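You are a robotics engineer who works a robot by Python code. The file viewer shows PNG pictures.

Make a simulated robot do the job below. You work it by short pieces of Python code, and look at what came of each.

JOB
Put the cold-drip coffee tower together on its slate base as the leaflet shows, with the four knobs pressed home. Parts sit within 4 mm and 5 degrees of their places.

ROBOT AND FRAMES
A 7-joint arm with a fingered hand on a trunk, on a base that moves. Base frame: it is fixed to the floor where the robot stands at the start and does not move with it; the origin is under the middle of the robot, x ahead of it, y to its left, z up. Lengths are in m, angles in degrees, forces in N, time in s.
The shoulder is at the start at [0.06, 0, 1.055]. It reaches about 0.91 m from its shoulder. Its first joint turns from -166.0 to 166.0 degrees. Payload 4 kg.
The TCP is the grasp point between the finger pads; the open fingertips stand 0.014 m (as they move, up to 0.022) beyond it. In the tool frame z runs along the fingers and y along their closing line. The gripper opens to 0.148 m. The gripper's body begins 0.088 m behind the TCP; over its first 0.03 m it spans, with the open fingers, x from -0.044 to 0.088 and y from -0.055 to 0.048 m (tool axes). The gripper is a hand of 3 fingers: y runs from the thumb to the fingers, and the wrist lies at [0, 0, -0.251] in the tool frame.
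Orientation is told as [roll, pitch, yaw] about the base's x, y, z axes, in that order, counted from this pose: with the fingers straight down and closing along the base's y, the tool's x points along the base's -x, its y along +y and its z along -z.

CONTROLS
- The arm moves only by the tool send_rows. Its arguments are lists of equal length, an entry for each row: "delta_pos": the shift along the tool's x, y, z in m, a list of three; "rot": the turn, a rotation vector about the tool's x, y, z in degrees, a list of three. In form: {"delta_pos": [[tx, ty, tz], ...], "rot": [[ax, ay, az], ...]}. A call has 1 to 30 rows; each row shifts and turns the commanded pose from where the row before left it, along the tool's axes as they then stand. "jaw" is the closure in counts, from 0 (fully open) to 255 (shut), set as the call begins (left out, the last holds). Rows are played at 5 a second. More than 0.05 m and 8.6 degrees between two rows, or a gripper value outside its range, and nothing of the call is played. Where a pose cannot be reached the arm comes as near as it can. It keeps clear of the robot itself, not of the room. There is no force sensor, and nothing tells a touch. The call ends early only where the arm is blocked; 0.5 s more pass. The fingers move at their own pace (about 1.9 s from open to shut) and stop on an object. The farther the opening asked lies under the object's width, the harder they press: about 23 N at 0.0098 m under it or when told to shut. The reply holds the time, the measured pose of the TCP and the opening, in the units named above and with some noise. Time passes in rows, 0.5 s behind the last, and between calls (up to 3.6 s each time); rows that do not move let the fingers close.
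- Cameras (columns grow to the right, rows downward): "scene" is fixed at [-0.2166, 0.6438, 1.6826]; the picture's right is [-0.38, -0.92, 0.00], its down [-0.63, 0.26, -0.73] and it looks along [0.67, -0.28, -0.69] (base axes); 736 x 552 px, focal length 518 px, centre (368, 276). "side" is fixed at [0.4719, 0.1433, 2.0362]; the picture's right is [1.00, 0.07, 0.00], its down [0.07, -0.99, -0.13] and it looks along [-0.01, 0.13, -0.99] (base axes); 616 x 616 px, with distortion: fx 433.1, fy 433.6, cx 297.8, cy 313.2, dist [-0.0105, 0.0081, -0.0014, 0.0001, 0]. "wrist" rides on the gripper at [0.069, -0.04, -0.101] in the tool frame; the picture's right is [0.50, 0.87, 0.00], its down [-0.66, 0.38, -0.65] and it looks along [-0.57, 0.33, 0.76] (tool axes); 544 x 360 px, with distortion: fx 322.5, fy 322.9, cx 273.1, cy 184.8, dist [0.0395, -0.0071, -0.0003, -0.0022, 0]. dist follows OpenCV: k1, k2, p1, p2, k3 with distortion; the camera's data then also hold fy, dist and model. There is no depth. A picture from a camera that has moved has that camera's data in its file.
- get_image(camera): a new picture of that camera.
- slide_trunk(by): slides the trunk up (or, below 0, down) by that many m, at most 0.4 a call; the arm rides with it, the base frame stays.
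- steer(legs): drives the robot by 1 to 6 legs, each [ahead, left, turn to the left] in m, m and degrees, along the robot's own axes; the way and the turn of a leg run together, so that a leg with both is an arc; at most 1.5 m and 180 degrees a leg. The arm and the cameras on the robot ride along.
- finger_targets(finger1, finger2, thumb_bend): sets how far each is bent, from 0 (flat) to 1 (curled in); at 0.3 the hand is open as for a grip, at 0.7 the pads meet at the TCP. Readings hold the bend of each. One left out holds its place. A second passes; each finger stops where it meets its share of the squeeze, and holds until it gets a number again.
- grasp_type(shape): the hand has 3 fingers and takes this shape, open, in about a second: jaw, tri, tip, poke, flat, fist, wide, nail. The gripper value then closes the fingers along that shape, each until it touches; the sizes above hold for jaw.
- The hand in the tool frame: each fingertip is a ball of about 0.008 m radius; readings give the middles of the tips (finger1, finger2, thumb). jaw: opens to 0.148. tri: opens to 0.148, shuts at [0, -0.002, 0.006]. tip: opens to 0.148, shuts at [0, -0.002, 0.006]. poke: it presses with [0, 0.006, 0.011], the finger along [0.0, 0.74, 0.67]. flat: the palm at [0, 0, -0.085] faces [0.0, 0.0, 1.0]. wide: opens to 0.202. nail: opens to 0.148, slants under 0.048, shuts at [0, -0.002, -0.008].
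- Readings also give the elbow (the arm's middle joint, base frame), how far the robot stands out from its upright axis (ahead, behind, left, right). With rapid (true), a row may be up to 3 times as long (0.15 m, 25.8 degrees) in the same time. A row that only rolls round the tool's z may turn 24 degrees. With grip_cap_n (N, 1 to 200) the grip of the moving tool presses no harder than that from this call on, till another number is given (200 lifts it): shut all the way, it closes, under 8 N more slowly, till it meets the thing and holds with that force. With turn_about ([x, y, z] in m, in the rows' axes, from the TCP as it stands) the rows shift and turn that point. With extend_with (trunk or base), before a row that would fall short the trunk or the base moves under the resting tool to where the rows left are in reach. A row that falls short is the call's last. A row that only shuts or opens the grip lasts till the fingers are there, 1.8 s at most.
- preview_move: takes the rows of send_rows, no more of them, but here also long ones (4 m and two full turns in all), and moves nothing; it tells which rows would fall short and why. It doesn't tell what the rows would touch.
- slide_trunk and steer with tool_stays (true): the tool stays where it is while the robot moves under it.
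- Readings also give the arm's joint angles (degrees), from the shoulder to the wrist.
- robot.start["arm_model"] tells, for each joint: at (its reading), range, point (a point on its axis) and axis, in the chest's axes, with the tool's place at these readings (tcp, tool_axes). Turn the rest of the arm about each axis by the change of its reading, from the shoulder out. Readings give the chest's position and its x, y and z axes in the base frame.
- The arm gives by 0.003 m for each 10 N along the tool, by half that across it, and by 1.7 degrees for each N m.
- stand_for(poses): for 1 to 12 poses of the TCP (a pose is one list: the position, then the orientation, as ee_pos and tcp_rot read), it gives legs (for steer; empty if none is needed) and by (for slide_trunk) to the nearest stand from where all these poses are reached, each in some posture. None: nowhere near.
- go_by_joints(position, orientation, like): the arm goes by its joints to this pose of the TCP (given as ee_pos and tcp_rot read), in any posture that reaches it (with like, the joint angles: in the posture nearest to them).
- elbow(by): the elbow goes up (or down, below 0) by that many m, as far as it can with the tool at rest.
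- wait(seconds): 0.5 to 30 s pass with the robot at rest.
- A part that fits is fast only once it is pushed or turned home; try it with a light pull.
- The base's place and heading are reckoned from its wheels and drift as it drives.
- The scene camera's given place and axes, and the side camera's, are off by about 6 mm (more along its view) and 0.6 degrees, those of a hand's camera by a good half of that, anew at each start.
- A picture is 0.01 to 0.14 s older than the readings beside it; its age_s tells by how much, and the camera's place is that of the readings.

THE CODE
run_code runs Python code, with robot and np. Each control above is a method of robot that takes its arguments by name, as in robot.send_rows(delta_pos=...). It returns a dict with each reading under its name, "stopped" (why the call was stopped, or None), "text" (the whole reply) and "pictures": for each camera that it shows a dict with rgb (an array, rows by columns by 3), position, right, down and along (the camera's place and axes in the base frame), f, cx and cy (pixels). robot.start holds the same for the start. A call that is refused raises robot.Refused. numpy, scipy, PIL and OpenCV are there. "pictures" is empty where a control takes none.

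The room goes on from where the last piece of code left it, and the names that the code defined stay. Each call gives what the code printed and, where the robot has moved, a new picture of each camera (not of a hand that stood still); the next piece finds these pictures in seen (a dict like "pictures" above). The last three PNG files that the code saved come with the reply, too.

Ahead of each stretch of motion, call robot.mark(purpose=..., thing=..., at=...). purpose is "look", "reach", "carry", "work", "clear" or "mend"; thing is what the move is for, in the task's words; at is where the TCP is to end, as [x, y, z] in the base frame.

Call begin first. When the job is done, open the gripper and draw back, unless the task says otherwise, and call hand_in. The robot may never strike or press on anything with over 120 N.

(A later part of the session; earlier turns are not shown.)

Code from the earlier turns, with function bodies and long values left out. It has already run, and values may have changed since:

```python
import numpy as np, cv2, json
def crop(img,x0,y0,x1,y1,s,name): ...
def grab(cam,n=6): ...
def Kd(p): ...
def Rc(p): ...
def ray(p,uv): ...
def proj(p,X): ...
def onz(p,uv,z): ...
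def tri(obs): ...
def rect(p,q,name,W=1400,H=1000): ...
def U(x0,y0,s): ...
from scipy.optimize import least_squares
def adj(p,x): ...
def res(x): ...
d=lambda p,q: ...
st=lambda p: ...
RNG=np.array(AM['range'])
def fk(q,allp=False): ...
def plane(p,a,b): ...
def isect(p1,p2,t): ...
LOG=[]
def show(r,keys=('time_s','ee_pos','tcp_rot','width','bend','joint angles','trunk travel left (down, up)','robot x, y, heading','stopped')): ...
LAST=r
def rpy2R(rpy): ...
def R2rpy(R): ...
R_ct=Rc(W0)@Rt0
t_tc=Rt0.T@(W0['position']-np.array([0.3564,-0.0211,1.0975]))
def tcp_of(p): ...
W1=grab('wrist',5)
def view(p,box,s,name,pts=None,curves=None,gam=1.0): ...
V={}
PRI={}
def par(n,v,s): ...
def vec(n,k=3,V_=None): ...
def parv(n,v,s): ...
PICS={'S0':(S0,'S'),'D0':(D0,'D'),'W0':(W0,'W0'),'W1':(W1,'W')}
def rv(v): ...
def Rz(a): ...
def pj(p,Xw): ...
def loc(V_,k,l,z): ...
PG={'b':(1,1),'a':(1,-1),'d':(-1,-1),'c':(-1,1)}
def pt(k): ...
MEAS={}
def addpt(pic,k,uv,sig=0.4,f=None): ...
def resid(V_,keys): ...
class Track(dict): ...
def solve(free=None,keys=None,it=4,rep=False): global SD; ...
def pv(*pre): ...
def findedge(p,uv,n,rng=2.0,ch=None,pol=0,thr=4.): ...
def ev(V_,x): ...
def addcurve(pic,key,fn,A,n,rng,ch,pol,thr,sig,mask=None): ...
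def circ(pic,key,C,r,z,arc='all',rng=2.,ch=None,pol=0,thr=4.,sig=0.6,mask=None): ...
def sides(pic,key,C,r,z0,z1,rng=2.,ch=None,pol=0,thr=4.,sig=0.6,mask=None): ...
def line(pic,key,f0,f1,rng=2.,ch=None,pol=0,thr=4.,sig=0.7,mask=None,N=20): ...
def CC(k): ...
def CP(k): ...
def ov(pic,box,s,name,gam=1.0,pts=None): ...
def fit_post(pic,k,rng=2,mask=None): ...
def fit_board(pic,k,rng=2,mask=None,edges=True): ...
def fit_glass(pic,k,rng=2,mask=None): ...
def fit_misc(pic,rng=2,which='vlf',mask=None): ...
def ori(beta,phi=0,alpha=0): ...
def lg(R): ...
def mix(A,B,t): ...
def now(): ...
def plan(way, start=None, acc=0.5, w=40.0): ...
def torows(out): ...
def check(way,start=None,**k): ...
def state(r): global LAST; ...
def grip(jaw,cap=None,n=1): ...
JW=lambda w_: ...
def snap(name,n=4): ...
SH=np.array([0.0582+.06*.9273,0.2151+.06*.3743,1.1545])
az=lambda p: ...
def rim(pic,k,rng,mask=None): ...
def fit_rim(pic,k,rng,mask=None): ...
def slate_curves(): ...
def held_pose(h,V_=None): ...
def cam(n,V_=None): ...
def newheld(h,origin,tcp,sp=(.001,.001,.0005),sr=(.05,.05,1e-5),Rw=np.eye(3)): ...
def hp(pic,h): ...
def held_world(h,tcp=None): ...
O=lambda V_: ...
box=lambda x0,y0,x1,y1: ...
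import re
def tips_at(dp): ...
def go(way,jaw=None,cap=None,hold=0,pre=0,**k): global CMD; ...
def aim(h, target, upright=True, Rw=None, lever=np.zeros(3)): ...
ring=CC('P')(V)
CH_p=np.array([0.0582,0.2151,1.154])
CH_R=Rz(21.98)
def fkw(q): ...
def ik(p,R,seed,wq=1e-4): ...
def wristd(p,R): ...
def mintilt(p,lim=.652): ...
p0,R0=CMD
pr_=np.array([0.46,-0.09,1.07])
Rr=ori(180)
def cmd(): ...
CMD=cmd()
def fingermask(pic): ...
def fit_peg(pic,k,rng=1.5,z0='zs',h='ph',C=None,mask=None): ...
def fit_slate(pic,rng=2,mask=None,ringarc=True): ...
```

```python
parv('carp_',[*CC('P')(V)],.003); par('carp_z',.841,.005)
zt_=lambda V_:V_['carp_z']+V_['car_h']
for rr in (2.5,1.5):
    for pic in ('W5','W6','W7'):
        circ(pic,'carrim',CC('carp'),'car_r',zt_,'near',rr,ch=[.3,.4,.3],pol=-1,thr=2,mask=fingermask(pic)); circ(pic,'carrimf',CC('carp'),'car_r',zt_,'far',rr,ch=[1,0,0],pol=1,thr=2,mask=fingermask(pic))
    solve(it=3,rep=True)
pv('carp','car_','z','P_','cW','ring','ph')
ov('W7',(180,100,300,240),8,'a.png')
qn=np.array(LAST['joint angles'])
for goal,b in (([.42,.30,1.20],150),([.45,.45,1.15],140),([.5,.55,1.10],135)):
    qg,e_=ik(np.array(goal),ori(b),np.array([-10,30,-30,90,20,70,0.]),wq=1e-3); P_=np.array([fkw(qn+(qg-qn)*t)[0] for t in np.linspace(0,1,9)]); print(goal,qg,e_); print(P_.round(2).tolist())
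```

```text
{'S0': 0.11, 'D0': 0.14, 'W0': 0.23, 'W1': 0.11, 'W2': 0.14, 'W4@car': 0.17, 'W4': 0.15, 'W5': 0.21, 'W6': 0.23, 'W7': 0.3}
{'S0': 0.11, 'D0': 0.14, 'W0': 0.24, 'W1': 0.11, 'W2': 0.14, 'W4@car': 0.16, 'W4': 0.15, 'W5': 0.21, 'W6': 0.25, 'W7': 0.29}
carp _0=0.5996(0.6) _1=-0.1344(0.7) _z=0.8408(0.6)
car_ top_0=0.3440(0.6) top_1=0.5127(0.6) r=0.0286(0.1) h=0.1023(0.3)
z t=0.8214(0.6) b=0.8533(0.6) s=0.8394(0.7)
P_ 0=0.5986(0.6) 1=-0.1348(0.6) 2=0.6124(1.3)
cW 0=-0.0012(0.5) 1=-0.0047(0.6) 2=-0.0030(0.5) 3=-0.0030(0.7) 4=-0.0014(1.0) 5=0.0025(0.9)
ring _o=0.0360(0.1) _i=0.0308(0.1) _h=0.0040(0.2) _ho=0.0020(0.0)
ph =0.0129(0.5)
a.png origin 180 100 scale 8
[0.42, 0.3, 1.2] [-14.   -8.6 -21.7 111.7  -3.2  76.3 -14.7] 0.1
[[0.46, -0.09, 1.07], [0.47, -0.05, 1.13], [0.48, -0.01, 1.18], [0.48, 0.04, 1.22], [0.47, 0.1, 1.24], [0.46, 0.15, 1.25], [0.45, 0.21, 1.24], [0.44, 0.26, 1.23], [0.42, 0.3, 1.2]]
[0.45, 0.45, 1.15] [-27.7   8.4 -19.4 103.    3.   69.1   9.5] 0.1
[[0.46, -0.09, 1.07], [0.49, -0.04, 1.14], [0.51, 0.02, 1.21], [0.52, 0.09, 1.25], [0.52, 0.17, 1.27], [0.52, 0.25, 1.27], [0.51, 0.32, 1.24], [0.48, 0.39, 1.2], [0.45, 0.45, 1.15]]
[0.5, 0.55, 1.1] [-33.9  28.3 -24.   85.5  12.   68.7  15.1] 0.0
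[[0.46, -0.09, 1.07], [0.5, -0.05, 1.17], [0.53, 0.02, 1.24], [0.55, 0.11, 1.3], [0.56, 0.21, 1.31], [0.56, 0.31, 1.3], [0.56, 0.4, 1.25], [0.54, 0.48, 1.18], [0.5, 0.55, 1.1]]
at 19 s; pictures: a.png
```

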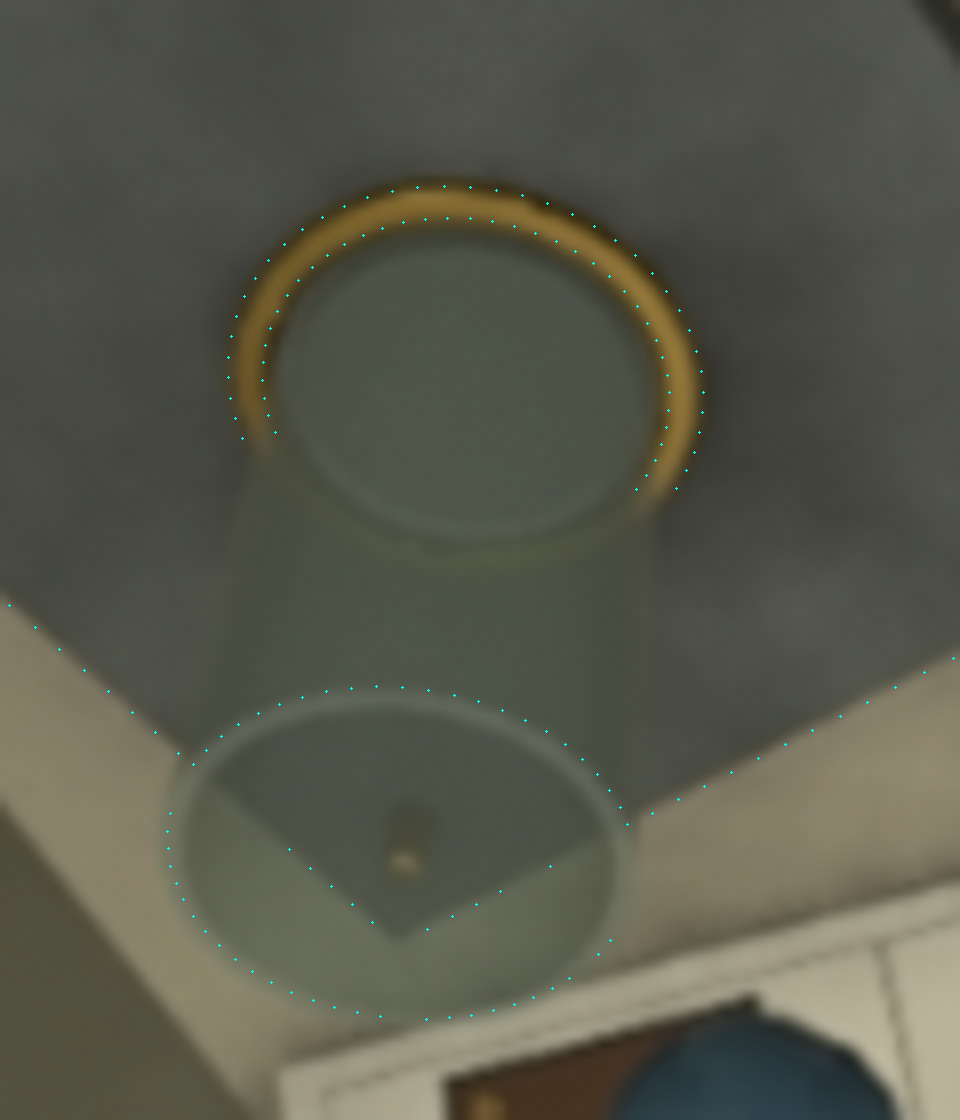

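```python
par('sch',.0007,.0007)
_pt=pt
def pt(k):
    if k[0]=='C' and len(k)==2: return lambda V_:loc(V_,'P',np.array(PG[k[1]])*V_['ss'],V_['zs']-V_['sch'])
    return _pt(k)
zt_=lambda V_:V_['zs']+V_['car_h']
for rr in (1.5,1.5):
    for pic in ('W0','W4','W5','W6','W7'): fit_slate(pic,rr,fingermask(pic))
    fit_slate('D0',1.2);fit_slate('S0',1.2,ringarc=False)
    for pic in ('W5','W6','W7'):
        circ(pic,'carrim',CC('carp'),'car_r',zt_,'near',rr,ch=[.3,.4,.3],pol=-1,thr=2,mask=fingermask(pic)); circ(pic,'carrimf',CC('carp'),'car_r',zt_,'far',rr,ch=[1,0,0],pol=1,thr=2,mask=fingermask(pic))
    solve(it=2,rep=True)
pv('carp','z','P_','cW','ph','sch')
def go(way,jaw=None,cap=None,hold=0,pre=0,**k):
    global CMD
    out=plan(way,CMD,**k); out=[out[0]]*pre+out+[out[-1]]*hold; dp,dr=torows(out)
    assert len(dp)<=30,len(dp)
    t=robot.preview_move(delta_pos=dp,rot=dr)['text']
    assert t.startswith('every row is in reach'),t
    kw={}
    if jaw is not None: kw['jaw']=int(jaw)
    if cap is not None: kw['grip_cap_n']=cap
    r=robot.send_rows(delta_pos=dp,rot=dr,**kw); p,R=state(r); CMD=out[-1]
    c_=cmd()
    if np.linalg.norm(c_[0]-CMD[0])>.002 or np.linalg.norm(lg(c_[1]@CMD[1].T))>.002: print('  CMD resync',(c_[0]-CMD[0])*1000,np.degrees(lg(c_[1]@CMD[1].T))); CMD=c_
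    print('  rows',len(dp),'err mm',((p-out[-1][0])*1000).round(2),'deg',np.degrees(lg(R@out[-1][1].T)).round(2),'prev',((c_[0]-out[-1][0])*1000).round(1)); return r
goal=np.array([.48,.48,1.12]); Rn=ori(132)
qg,e_=ik(goal,Rn,np.array([-12,15,0,100,0,65,28.]),wq=1e-3); print(qg,e_)
robot.mark(purpose='reach',thing='long post',at=goal.tolist())
r=robot.go_by_joints(position=goal.tolist(),orientation=R2rpy(Rn).round(2).tolist(),like=qg.tolist()); state(r); CMD=cmd(); print(CMD[0],R2rpy(CMD[1]))
snap('W8'); ov('W8',(0,0,544,360),2.5,'a.png',pts={k:pt(k)(V)[0] for k in ['L1','L2','L3','L4','S1','S2','S3','S4','Ac','Bc','A1','A2','A3','A4']})
```

```text
{'S0': 0.12, 'D0': 0.13, 'W0': 0.24, 'W1': 0.11, 'W2': 0.14, 'W4@car': 0.17, 'W6': 0.21, 'W7': 0.32, 'W4': 0.14, 'W5': 0.22}
{'S0': 0.11, 'D0': 0.13, 'W0': 0.23, 'W1': 0.11, 'W2': 0.13, 'W4@car': 0.18, 'W6': 0.19, 'W7': 0.28, 'W4': 0.14, 'W5': 0.22}
carp _0=0.5998(0.6) _1=-0.1341(0.7) _z=0.8408(0.0)
z t=0.8214(0.6) b=0.8532(0.6) s=0.8401(0.6)
P_ 0=0.5986(0.6) 1=-0.1346(0.7) 2=0.6130(1.3)
cW 0=-0.0011(0.5) 1=-0.0044(0.6) 2=-0.0028(0.5) 3=-0.0039(0.7) 4=-0.0017(0.9) 5=0.0025(0.9)
ph =0.0119(0.5)
sch =0.0011(0.2)
[-11.   16.1   0.7  97.6  -0.2  66.2  21.7] 0.0
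t 22.0 tcp [0.4781 0.4795 1.1196] rpy [  0.03   0.14 -77.97] read- [ 1.5 -0.4  0.1] w 0.0876 bend [0.46, 0.46, 0.46] q [-11.7, 16.3, -0.2, 97.4, 0.2, 66.3, 21.2] trunk 0.001  
[0.48 0.48 1.12] [  0.       0.     -78.0031]
a.png origin 0 0 scale 2.5
at 22 s; pictures: scene, wrist, side, a.png
```

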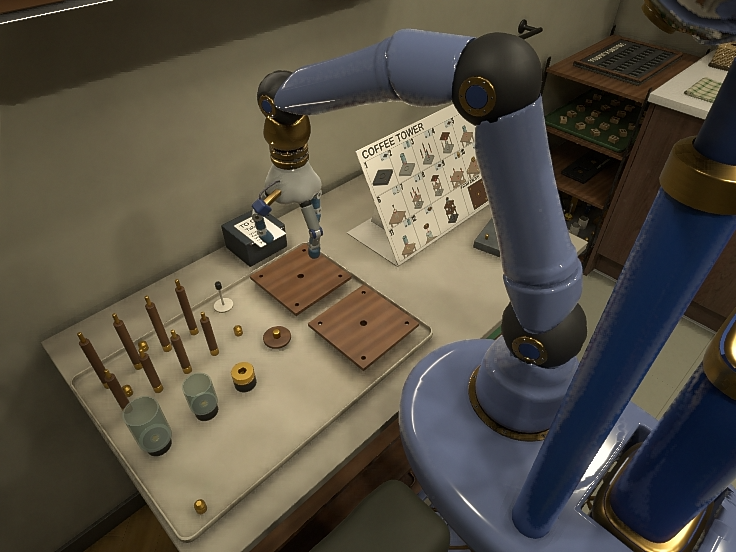

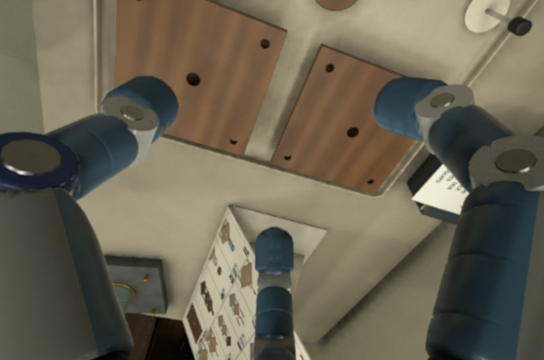

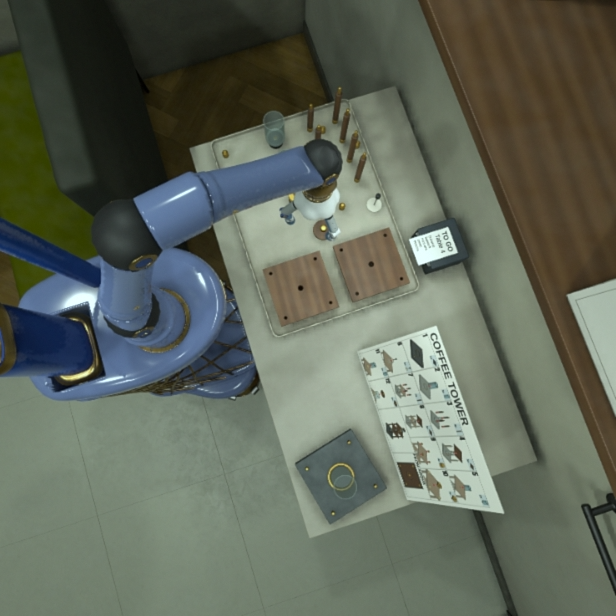

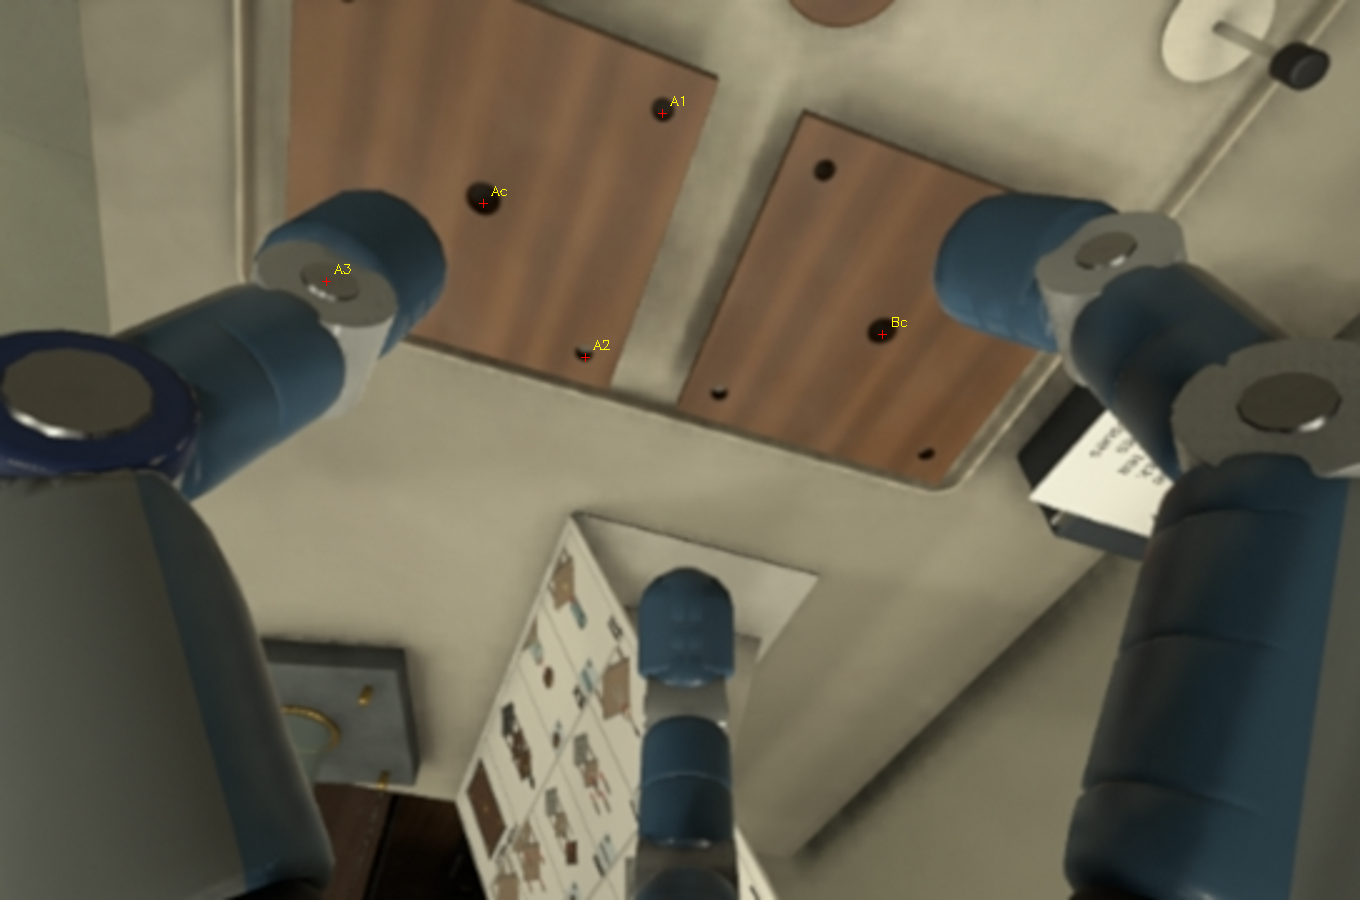

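```python
def snap(name,n=4):
    p=grab('wrist',n); PICS[name]=(p,'W'); parv('n'+name,np.zeros(6),[.0006]*3+[.0006]*3); return p
for i in range(6): PRI['nW8%d'%i]=(0,.0006)
parv('nW1',np.zeros(6),[.0006]*6)
for rr in (3,1.5):
    for k in 'AB': fit_board('W8',k,rr,fingermask('W8'))
    fit_misc('W8',rr,'f'); solve(it=3,rep=True)
pv('cW','z','L4','L1','P_','A','B','bs','hs','nW8')
def camtool():
    x=vec('cW',6); q={k:W1[k] for k in('f','fy','cx','cy','dist')}; q['position']=t_tc+x[:3]@R_ct; q['R']=rv(x[3:])@R_ct; q['right'],q['down'],q['along']=q['R']; return q
ct=camtool()
for nm,uv in {'open big':(35,156),'open small':(48,75),'.088 big':(31,157),'.088 small':(132,113),'.054 big':(72,158),'.054 small':(174,130)}.items():
    v=ray(ct,np.array(uv,float)); print(nm,ct['position']+v*(0.010-ct['position'][0])/v[0])
ov('W8',(100,0,544,220),3,'a.png')
```

```text
{'S0': 0.11, 'D0': 0.14, 'W0': 0.22, 'W1': 0.1, 'W2': 0.13, 'W4@car': 0.18, 'W6': 0.19, 'W7': 0.28, 'W4': 0.14, 'W5': 0.18, 'W8': 0.35}
{'S0': 0.11, 'D0': 0.14, 'W0': 0.21, 'W1': 0.1, 'W2': 0.13, 'W4@car': 0.17, 'W6': 0.19, 'W7': 0.27, 'W4': 0.14, 'W5': 0.18, 'W8': 0.18}
cW 0=-0.0010(0.4) 1=-0.0041(0.5) 2=-0.0024(0.5) 3=-0.0030(0.6) 4=-0.0034(0.8) 5=0.0040(0.8)
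z t=0.8212(0.6) b=0.8532(0.6) s=0.8403(0.6)
L4 _0=0.5989(0.6) _1=0.7070(0.6)
L1 _0=0.5236(0.7) _1=0.8860(0.8)
P_ 0=0.5991(0.5) 1=-0.1340(0.4) 2=0.6148(1.2)
A _0=0.4558(0.4) _1=0.3660(0.4) _2=0.3968(1.3) hr=0.0045(0.1) cr=0.0076(0.1)
B _0=0.6491(0.5) _1=0.4470(0.5) _2=0.3977(1.5) hr=0.0043(0.1) cr=0.0074(0.2)
bs =0.0848(0.1)
hs =0.0659(0.1)
nW8 0=-0.0000(0.5) 1=-0.0006(0.5) 2=-0.0000(0.4) 3=-0.0005(0.6) 4=0.0001(0.6) 5=0.0007(0.5)
open big [ 0.01   -0.0661 -0.0413]
open small [ 0.01   -0.0777 -0.0112]
.088 big [ 0.01   -0.0665 -0.042 ]
.088 small [ 0.01   -0.0551 -0.0111]
.054 big [ 0.01   -0.0602 -0.0379]
.054 small [ 0.01   -0.0423 -0.0101]
a.png origin 100 0 scale 3
at 22 s; pictures: a.png
```

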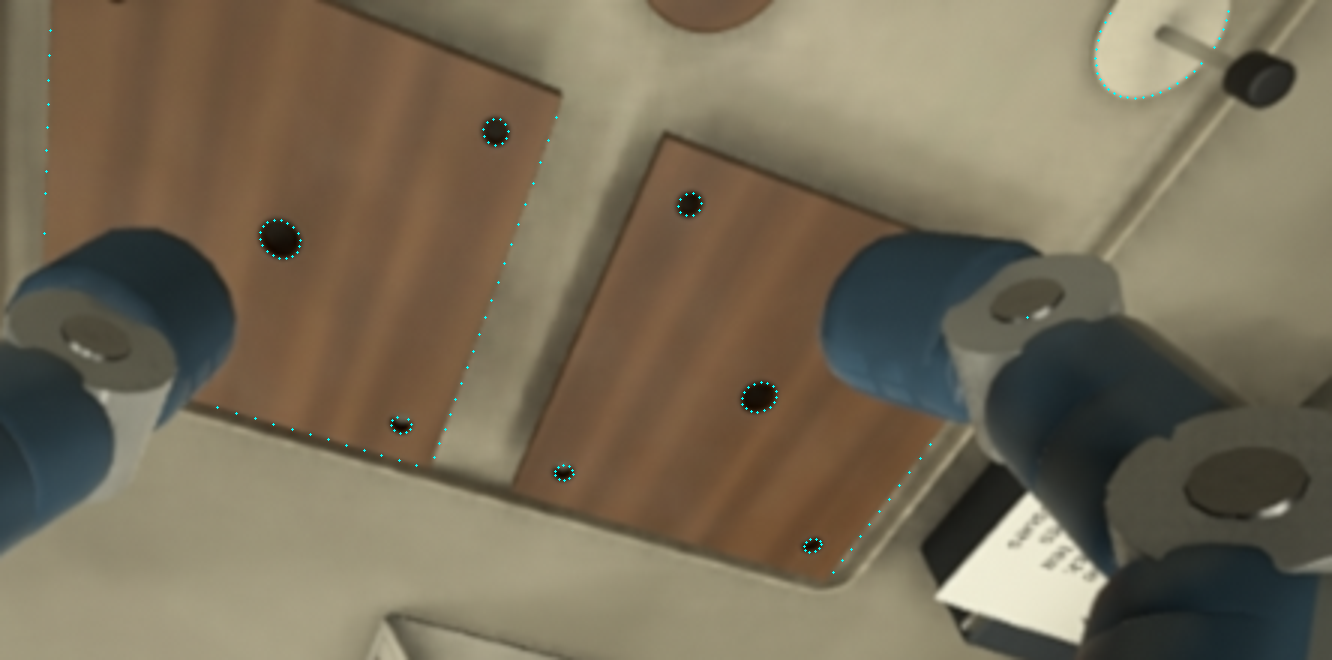

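```python
def handpts(w_):
    rt=w_/2+.008; sm=np.interp(rt,[.008,.035,.052,.082],[.021,.0423,.0551,.0777]); bg=np.interp(rt,[.008,.035,.052,.082],[.046,.0602,.0665,.0665]); zb_=np.interp(rt,[.008,.035,.052,.082],[-.028,-.038,-.042,-.0413])
    ch=[(rt,.006,.008),(sm,-.0105,.010),(bg,zb_,.012),(.035,-.095,.013)]; P_=[]
    for a_ in (30,150,270):
        d_=np.array([np.cos(np.radians(a_)),np.sin(np.radians(a_)),0])
        for u,v in zip(ch[:-1],ch[1:]):
            for t in np.linspace(0,1,7): r_,z_,q_=np.array(u)*(1-t)+np.array(v)*t; P_.append([*(d_*r_+[0,0,z_]),q_])
    P_+= [[0,0,-.13,.055],[0,0,-.19,.055],[.075,-.043,-.105,.025]]
    return np.array(P_)
def clear(p,R,w_,obst):
    H=handpts(w_); Q=p+H[:,:3]@R.T; out={}
    for k,(xy,r_,zt) in obst.items():
        dh=np.maximum(np.linalg.norm(Q[:,:2]-xy,axis=1)-r_,0); dz=np.maximum(Q[:,2]-zt,0); out[k]=round(float((np.hypot(dh,dz)-H[:,3]).min())*1000,1)
    return out
def postobs(ks):
    o={}
    for k in ks: o[k]=(CC(k)(V),.0085,V['zt']+V[k[0]+'h']); o[k+'t']=(CC(k)(V),.004,V['zt']+V[k[0]+'h']+V['th'])
    return o
def gpose(k,phi,db=90,dep=.017):
    g_=np.r_[CC(k)(V),V['zt']+V[k[0]+'h']-dep]; a_=az(g_); R=ori(a_+db,phi,a_); return g_-R[:,2]*.006,R
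rest=['L4','L3','L2','L1','S4','S3','S2','S1']
for k,ph in zip(rest[:],(7,13,20,28,10,10,10,17)):
    rest.remove(k)
    for db in (60,75,90,105,120):
        p,R=gpose(k,ph,db); c_=clear(p,R,.04,postobs(rest)); print(k,db,round(wristd(p,R),3),sorted(c_.items(),key=lambda x:x[1])[:2])
pg,Rg=gpose('L4',7)
robot.mark(purpose='reach',thing='long post',at=pg.round(4).tolist())
go([(pg+[0,0,.11],Rg,.05,.24),(pg+[0,0,.058],Rg,0,.12)],jaw=JW(.042))
snap('W9')
def post_curves(k):
    t=np.linspace(0,6.28,16);c0=CC(k)(V);zt=V['zt'];h_=V[k[0]+'h']
    return [np.c_[c0[0]+r_*np.cos(t),c0[1]+r_*np.sin(t),np.full(16,z)] for r_,z in ((V['pr'],zt),(V['pr'],zt+h_),(V['tr'],zt+h_+V['th']))]
im=view(cam('W9'),(100,0,450,260),4,'a.png',None,sum([post_curves(k) for k in ['L4','S4','L3','S3']],[]))
```

```text
L4 60 0.645 [('L3', 33.6), ('L3t', 38.1)]
L4 75 0.645 [('S4t', 27.9), ('L3', 33.5)]
L4 90 0.645 [('S4t', 21.0), ('L3t', 22.7)]
L4 105 0.645 [('L3t', 8.3), ('L3', 13.7)]
L4 120 0.645 [('L3t', -3.1), ('L3', 7.4)]
L3 60 0.644 [('S3t', 30.8), ('L2', 37.5)]
L3 75 0.644 [('S3t', 20.0), ('L2', 30.8)]
L3 90 0.644 [('S3t', 14.3), ('L2t', 17.7)]
L3 105 0.644 [('L2t', 5.2), ('L2', 13.2)]
L3 120 0.644 [('L2t', 0.1), ('L2', 9.2)]
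L2 60 0.644 [('S2t', 22.2), ('S2', 34.6)]
L2 75 0.644 [('S2t', 11.3), ('S2', 27.5)]
L2 90 0.644 [('S2t', 7.8), ('L1t', 15.8)]
L2 105 0.644 [('L1t', 7.1), ('S2t', 14.6)]
L2 120 0.644 [('L1t', 7.9), ('L1', 13.0)]
L1 60 0.647 [('S1t', 12.6), ('S1', 28.1)]
L1 75 0.647 [('S1t', 2.6), ('S1', 20.9)]
L1 90 0.647 [('S1t', 3.8), ('S1', 18.7)]
L1 105 0.647 [('S1t', 15.7), ('S1', 23.1)]
L1 120 0.647 [('S2t', 18.2), ('S2', 25.1)]
S4 60 0.557 [('S3', 36.1), ('S3t', 40.6)]
S4 75 0.557 [('S3', 31.9), ('S3t', 33.4)]
S4 90 0.557 [('S3t', 19.7), ('S3', 21.9)]
S4 105 0.557 [('S3t', 6.0), ('S3', 13.1)]
S4 120 0.557 [('S3t', -2.2), ('S3', 8.1)]
S3 60 0.586 [('S2', 38.2), ('S2t', 42.1)]
S3 75 0.586 [('S2', 28.6), ('S2t', 29.1)]
S3 90 0.586 [('S2t', 15.3), ('S2', 19.0)]
S3 105 0.586 [('S2t', 2.8), ('S2', 11.3)]
S3 120 0.586 [('S2t', -0.8), ('S2', 8.4)]
S2 60 0.62 [('S1', 35.6), ('S1t', 38.7)]
S2 75 0.62 [('S1t', 25.4), ('S1', 25.9)]
S2 90 0.62 [('S1t', 11.8), ('S1', 16.8)]
S2 105 0.62 [('S1t', 1.1), ('S1', 10.4)]
S2 120 0.62 [('S1t', 2.0), ('S1', 9.5)]
S1 60 0.628 []
S1 75 0.628 []
S1 90 0.628 []
S1 105 0.628 []
S1 120 0.628 []
t 24.3 tcp [0.5974 0.706  0.9993] rpy [  5.91   3.52 -75.88] read- [2.8 0.9 0.2] w 0.0402 bend [0.59, 0.59, 0.59] q [-21.6, 65.0, 1.4, 34.1, -1.3, 74.0, 30.3] trunk 0.001  
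  rows 9 err mm [-1.   -0.52 -0.85] deg [-0.01  0.16 -0.11] prev [ 0.1  0.  -0.1]
a.png origin 100 0 scale 4
at 24 s; pictures: scene, wrist, side, a.png
```

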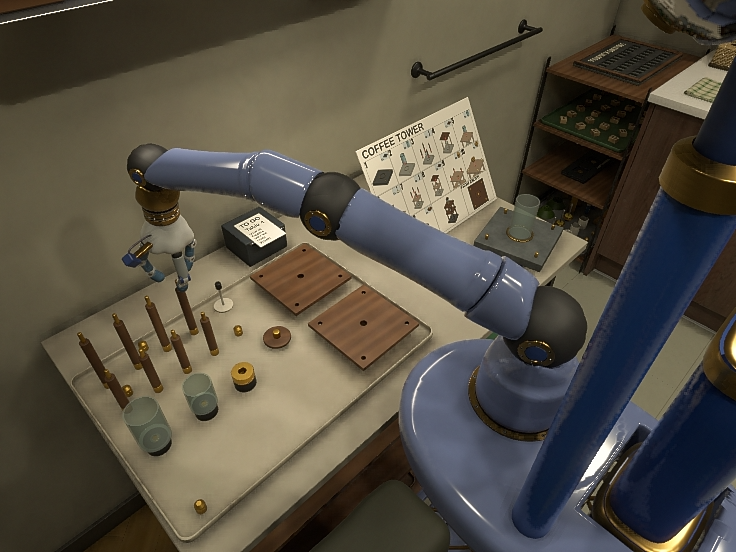

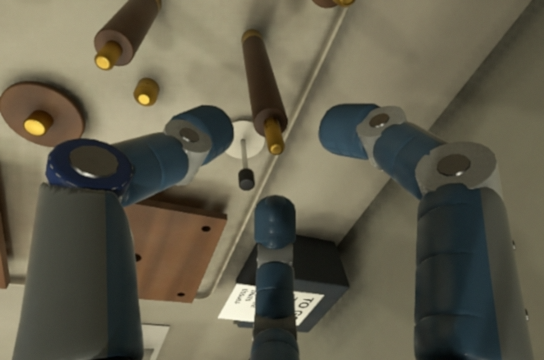

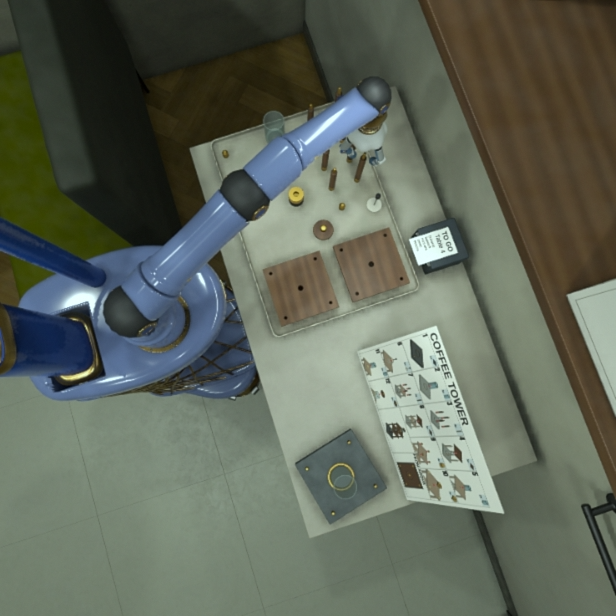

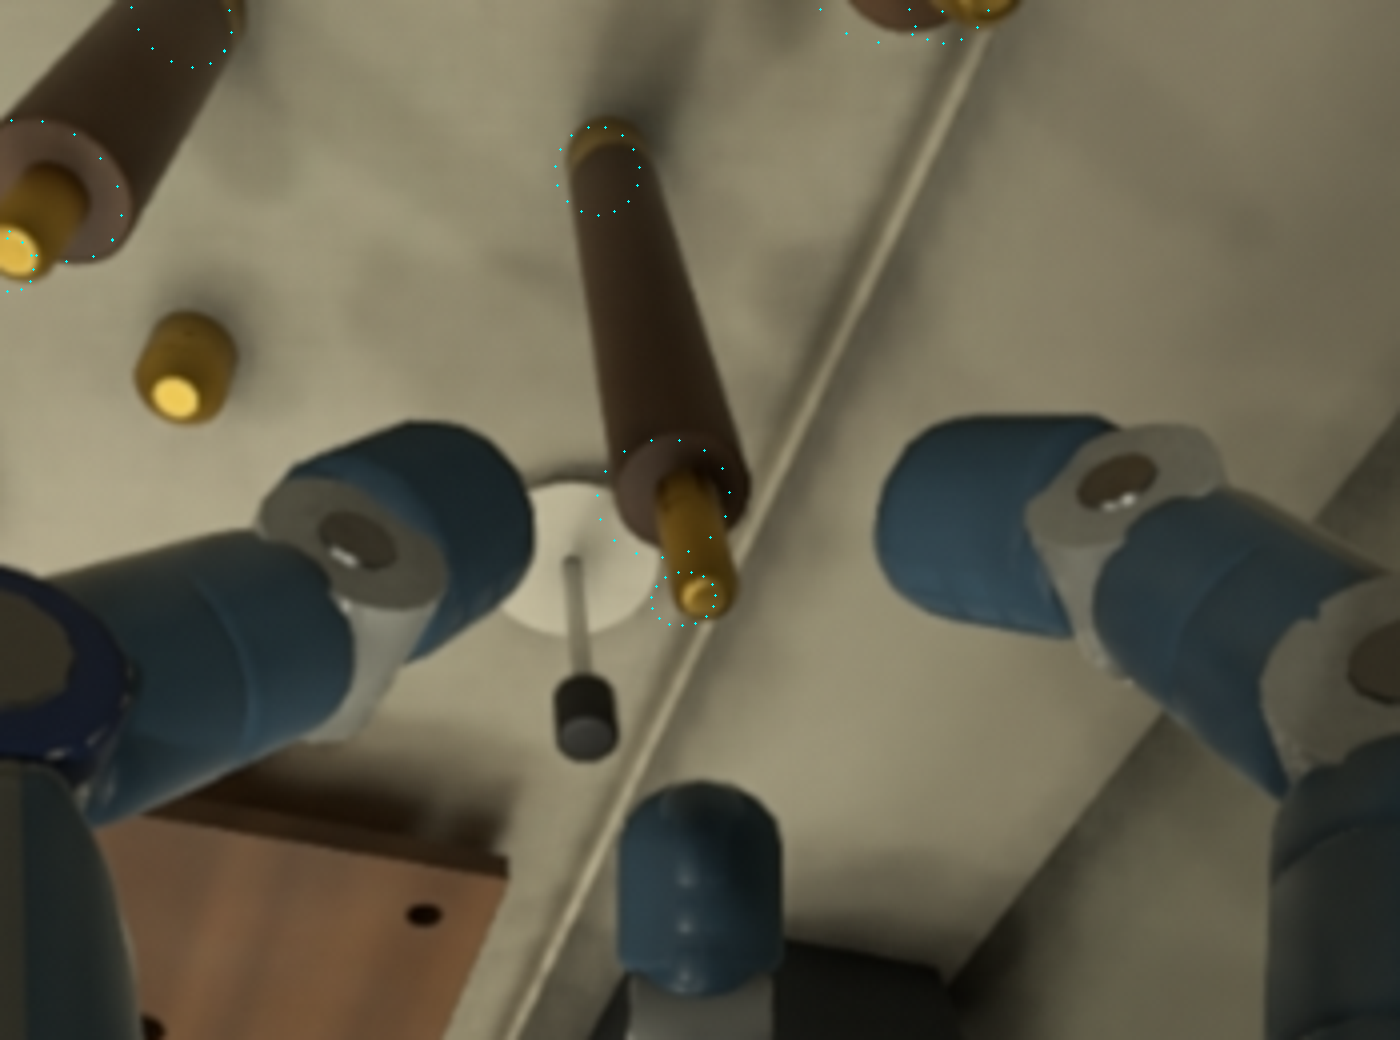

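```python
par('ttr',.0036,.001)
def fit_post2(pic,k,C=None,z0='zt',rng=2,mask=None,bottom=True,key=None,bg=1):
    C=C or CC(k); key=key or k; top=lambda V_:ev(V_,z0)+V_[k[0]+'h']; tip=lambda V_:top(V_)+V_['th']
    sides(pic,key+'s',C,'pr',lambda V_:ev(V_,z0)+.012,top,rng,ch=[0,.4,.6],pol=1,thr=4,mask=mask,sig=.5)
    if bottom: circ(pic,key+'b',C,'pr',z0,'near',rng,ch=[0,.2,.8],pol=1,thr=4,mask=mask,sig=.5)
    circ(pic,key+'w',C,'pr',top,'far',rng,ch=[0,.4,.6],pol=1,thr=5,mask=mask,sig=.6)
    sides(pic,key+'ts',C,'ttr',lambda V_:top(V_)+.008,lambda V_:tip(V_)-.002,rng,ch=[0,0,1],pol=1,thr=4,mask=mask,sig=.5)
    circ(pic,key+'tt',C,'ttr',lambda V_:tip(V_)-.001,'far',rng,ch=[0,0,1],pol=1,thr=4,mask=mask,sig=.5)
def loosen(pic,s=.001):
    for i in range(3): PRI['n%s%d'%(pic,i)]=(0,s)
for n in ('W1','W2','W4','W5','W6','W7','W8','W9'): loosen(n)
m=U(100,0,4)
addpt('W9','L4',m(704,592),1);addpt('W9','S4',m(17,251),1)
solve(it=2); del MEAS[('W9','pt','L4')],MEAS[('W9','pt','S4')]
for k in [k for k in MEAS if k[1]=='pt' and k[2][0] in 'LS']: m_=MEAS[k]; MEAS[k]=m_[:4]+(1.0,)
fm=fingermask('W9')
for rr in (3,2,1.5):
    fit_post2('W9','L4',rng=rr,mask=fm); fit_post2('W9','S4',rng=rr,mask=fm); fit_misc('W9',rr,'lf',fm); fit_board('W9','B',rr,lambda uv:fm(uv)&(uv[:,0]>140),edges=False)
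    solve(it=3,rep=True)
pv('cW','z','L4','Lh','Sh','th','ttr','pr','L1','P_','nW9','nW8','nW7')
def tcp_fit(pic):
    p,R=tcp_of(PICS[pic][0]); x=vec('n'+pic,6); c0=PICS[pic][0]['position']; Q=rv(x[3:]); return c0+x[:3]+Q@(p-c0),Q@R
print(tcp_fit('W9')[0]-CMD[0])
ov('W9',(0,0,400,260),3.5,'a.png')
```

```text
{'S0': 0.11, 'D0': 0.15, 'W0': 0.21, 'W1': 0.13, 'W2': 0.14, 'W4@car': 0.16, 'W6': 0.19, 'W7': 0.27, 'W4': 0.13, 'W5': 0.18, 'W8': 0.16, 'W9': 0.13}
{'S0': 0.11, 'D0': 0.15, 'W0': 0.21, 'W1': 0.13, 'W2': 0.14, 'W4@car': 0.16, 'W6': 0.19, 'W7': 0.27, 'W4': 0.13, 'W5': 0.18, 'W8': 0.16, 'W9': 0.14}
{'S0': 0.11, 'D0': 0.15, 'W0': 0.21, 'W1': 0.13, 'W2': 0.14, 'W4@car': 0.16, 'W6': 0.19, 'W7': 0.27, 'W4': 0.13, 'W5': 0.18, 'W8': 0.16, 'W9': 0.13}
cW 0=-0.0011(0.5) 1=-0.0040(0.5) 2=-0.0024(0.6) 3=-0.0023(0.6) 4=-0.0040(0.9) 5=0.0043(0.9)
z t=0.8207(0.7) b=0.8531(0.6) s=0.8404(0.6)
L4 _0=0.5996(0.7) _1=0.7083(0.7)
Lh =0.1336(0.4)
Sh =0.1000(0.6)
th =0.0227(0.3)
ttr =0.0038(0.1)
pr =0.0087(0.0)
L1 _0=0.5241(0.8) _1=0.8877(0.9)
P_ 0=0.5993(0.6) 1=-0.1339(0.6) 2=0.6151(1.3)
nW9 0=-0.0002(0.7) 1=-0.0012(0.7) 2=-0.0006(0.4) 3=-0.0003(0.5) 4=-0.0003(0.5) 5=0.0003(0.5)
nW8 0=0.0000(0.6) 1=0.0001(0.6) 2=-0.0000(0.4) 3=-0.0002(0.6) 4=0.0001(0.6) 5=0.0008(0.5)
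nW7 0=-0.0004(0.5) 1=0.0010(0.5) 2=-0.0007(0.5) 3=-0.0001(0.6) 4=-0.0005(0.6) 5=0.0002(0.6)
[-0.0011 -0.0017 -0.0015]
a.png origin 0 0 scale 3.5
at 24 s; pictures: a.png
```

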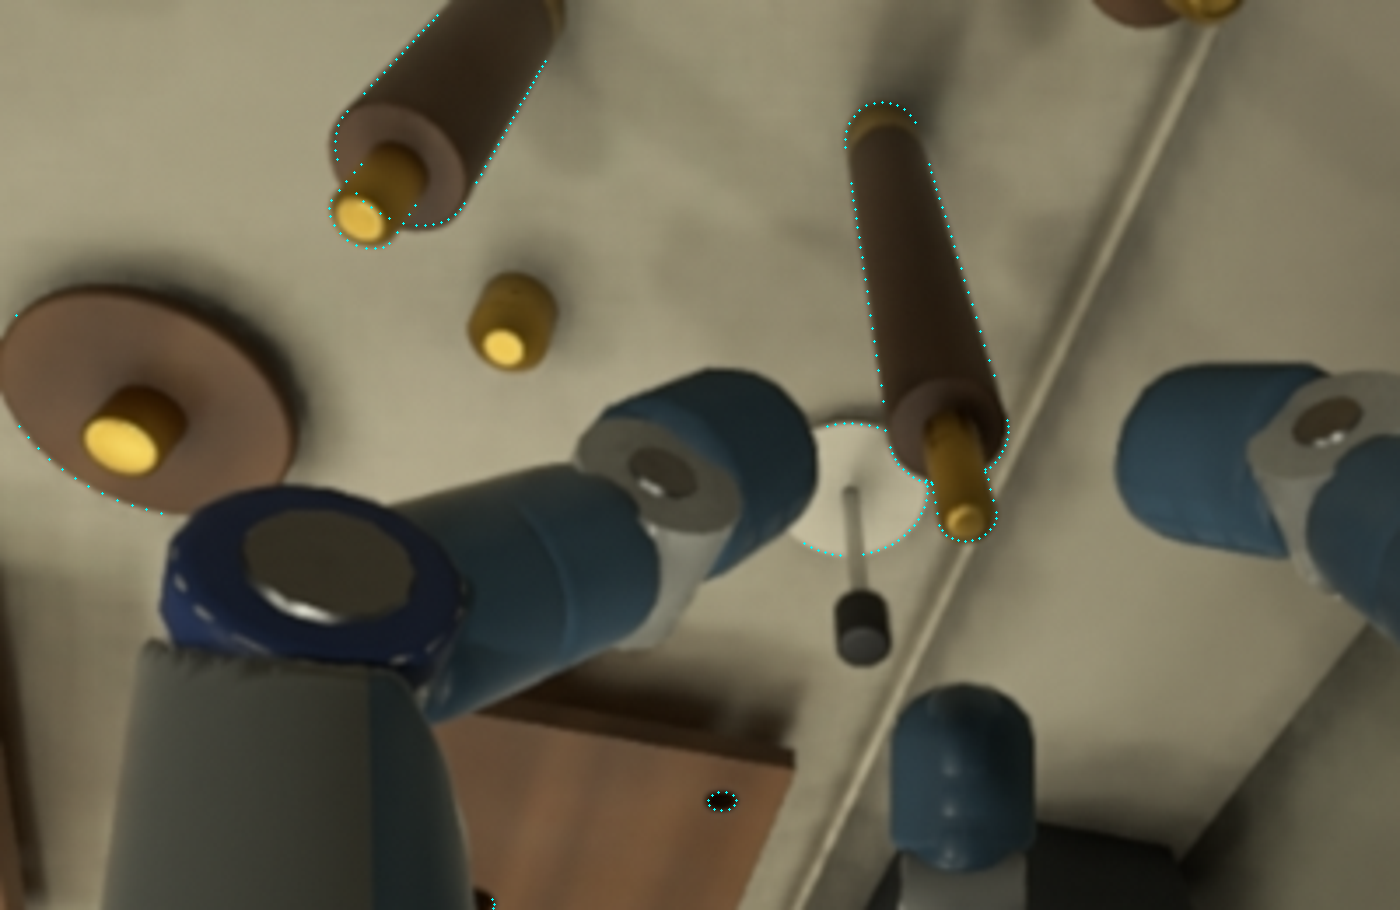

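```python
def corr(pic,p,R):
    pf,Rf=tcp_fit(pic); return p+(CMD[0]-pf),R
pg,Rg=gpose('L4',7); pc_,Rc_=corr('W9',pg,Rg)
go([(pc_+[0,0,.04],Rc_,.01,.12),(pc_,Rc_,0,.1)])
snap('W10'); loosen('W10'); fm=fingermask('W10')
for rr in (4,2,1.5):
    fit_post2('W10','L4',rng=rr,mask=fm); fit_misc('W10',rr,'lf',fm); solve(it=2,rep=True)
pg,Rg=gpose('L4',7); print(tcp_fit('W10')[0]-pg,tcp_fit('W10')[0]-CMD[0]); pv('cW','Lh','th','zt')
ov('W10',(100,0,450,300),4,'a.png')
```

```text
t 25.5 tcp [0.5989 0.7094 0.944 ] rpy [  6.05   3.58 -75.76] read- [ 0.8 -0.2  0.7] w 0.0402 bend [0.59, 0.59, 0.59] q [-21.8, 68.7, 1.4, 36.2, -1.3, 68.1, 30.5] trunk 0.001  
  rows 4 err mm [-1.32 -0.11 -0.69] deg [ 0.08  0.04 -0.05] prev [-0.1  0.   0.3]
{'S0': 0.11, 'D0': 0.15, 'W0': 0.21, 'W1': 0.13, 'W2': 0.15, 'W4@car': 0.16, 'W6': 0.19, 'W7': 0.28, 'W4': 0.14, 'W5': 0.19, 'W8': 0.17, 'W9': 0.13, 'W10': 0.17}
{'S0': 0.11, 'D0': 0.15, 'W0': 0.21, 'W1': 0.13, 'W2': 0.15, 'W4@car': 0.16, 'W6': 0.19, 'W7': 0.28, 'W4': 0.13, 'W5': 0.19, 'W8': 0.17, 'W9': 0.13, 'W10': 0.15}
{'S0': 0.11, 'D0': 0.15, 'W0': 0.21, 'W1': 0.13, 'W2': 0.15, 'W4@car': 0.16, 'W6': 0.19, 'W7': 0.28, 'W4': 0.13, 'W5': 0.19, 'W8': 0.17, 'W9': 0.13, 'W10': 0.14}
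[-0.0002  0.0007  0.001 ] [-0.0014 -0.0008 -0.0007]
cW 0=-0.0011(0.5) 1=-0.0039(0.5) 2=-0.0024(0.6) 3=-0.0023(0.6) 4=-0.0037(0.8) 5=0.0047(0.9)
Lh =0.1335(0.4)
th =0.0234(0.2)
zt =0.8205(0.7)
a.png origin 100 0 scale 4
at 26 s; pictures: scene, wrist, side, a.png
```

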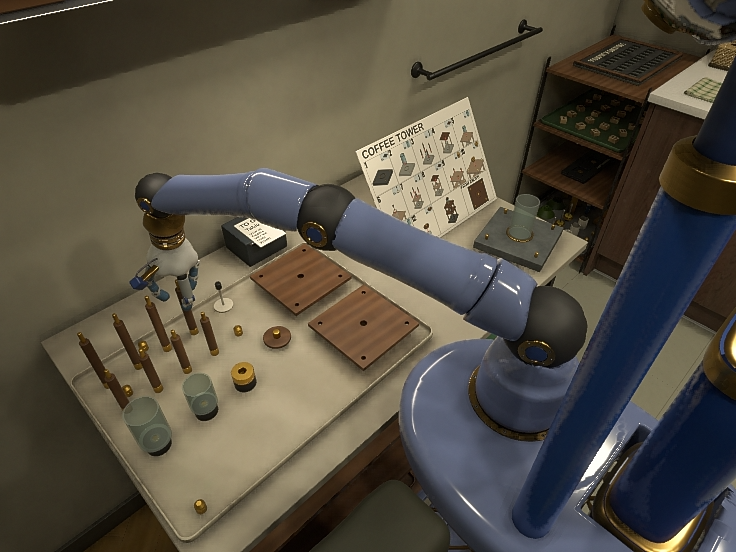

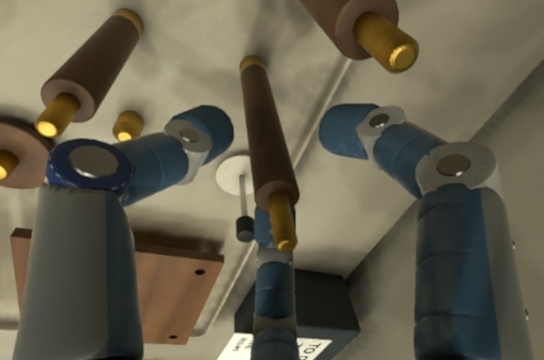

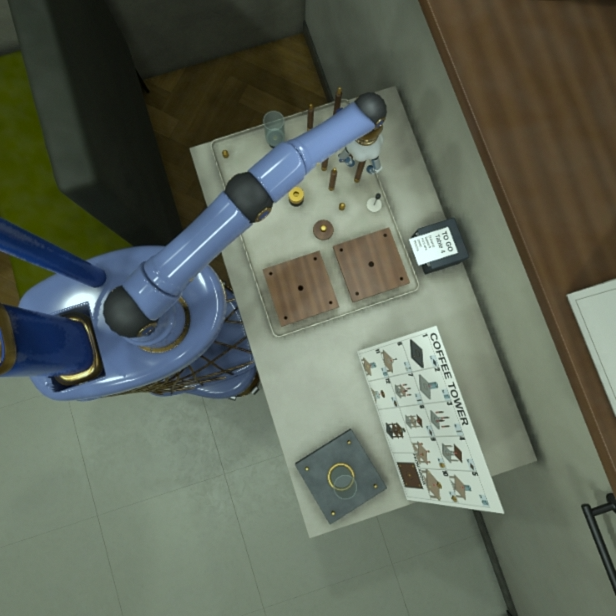

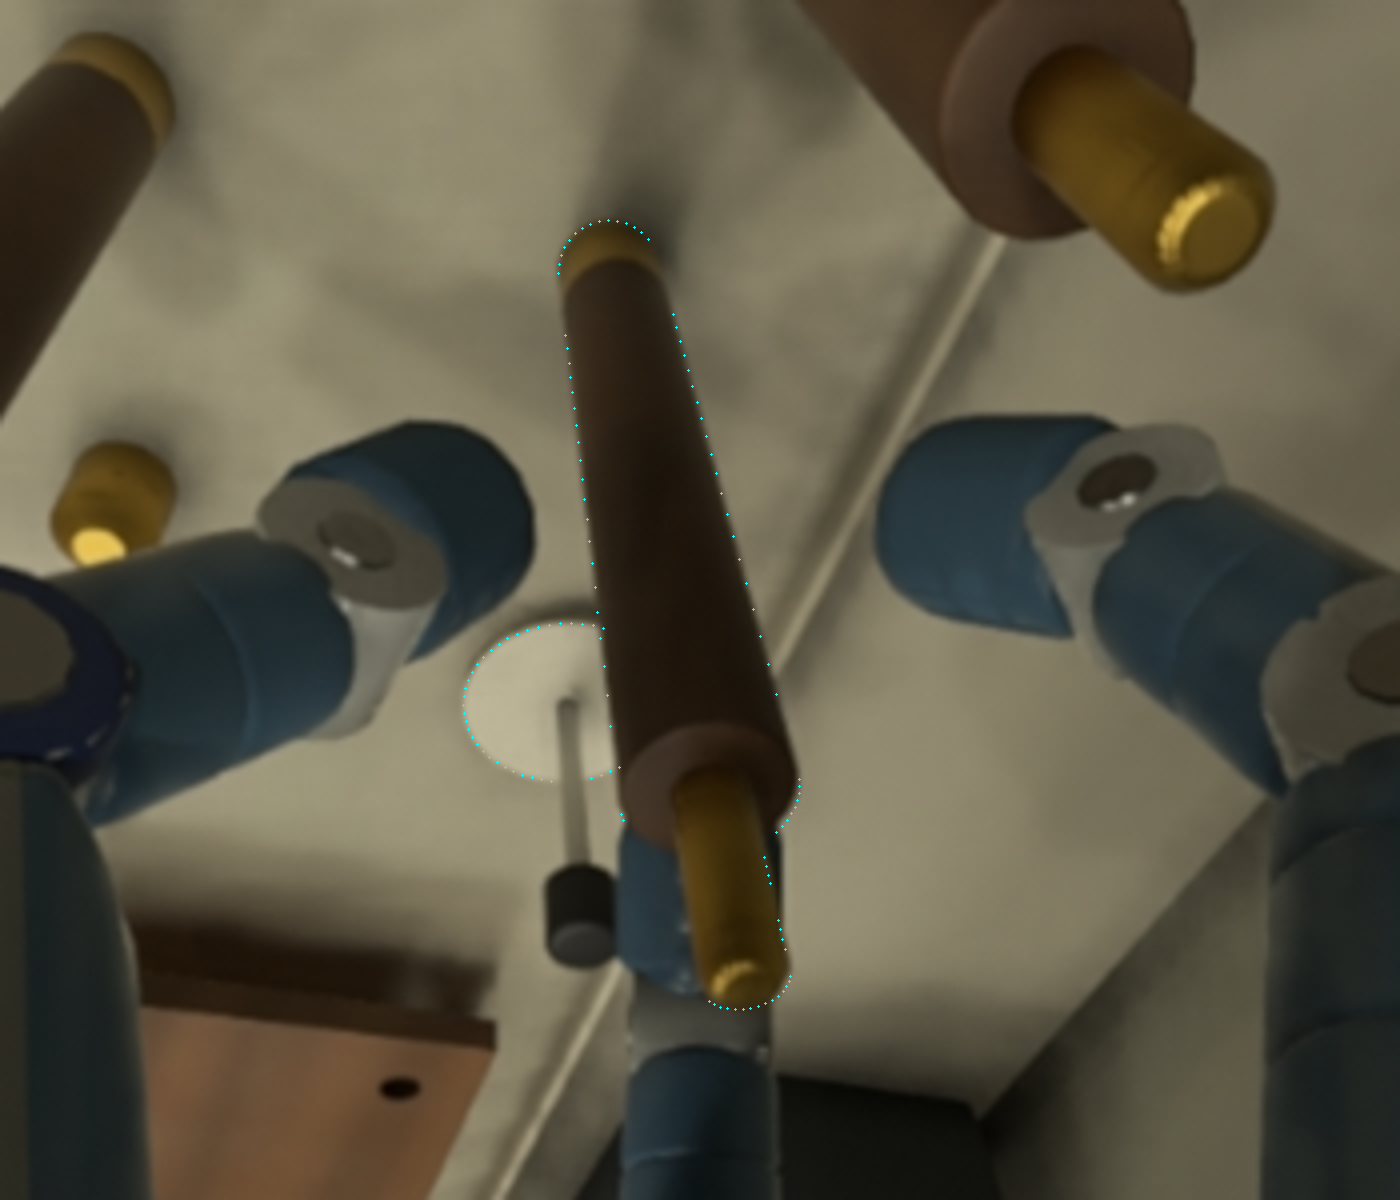

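```python
ct=camtool(); print(LAST['fingertips']); print(pj(ct,[[0,0,.006]]))
def ball(c_,r_):
    v=c_-ct['position'];v/=np.linalg.norm(v);a_=np.cross(v,[0,0,1]);a_/=np.linalg.norm(a_);b_=np.cross(v,a_);t=np.linspace(0,6.28,40);return c_+r_*(np.cos(t)[:,None]*a_+np.sin(t)[:,None]*b_)
q=dict(ct);q['rgb']=PICS['W9'][0]['rgb']
im=view(q,(170,80,390,270),6,'a.png',{'c':np.array([0,0,.006])},[ball(np.array(t),.008) for t in LAST['fingertips']])
```

```text
[[0.0255, 0.0143, 0.0056], [-0.0252, 0.015, 0.0057], [0.0001, -0.0293, 0.0062]]
[[272.7344 171.5787]]
a.png origin 170 80 scale 6
at 26 s; pictures: a.png
```

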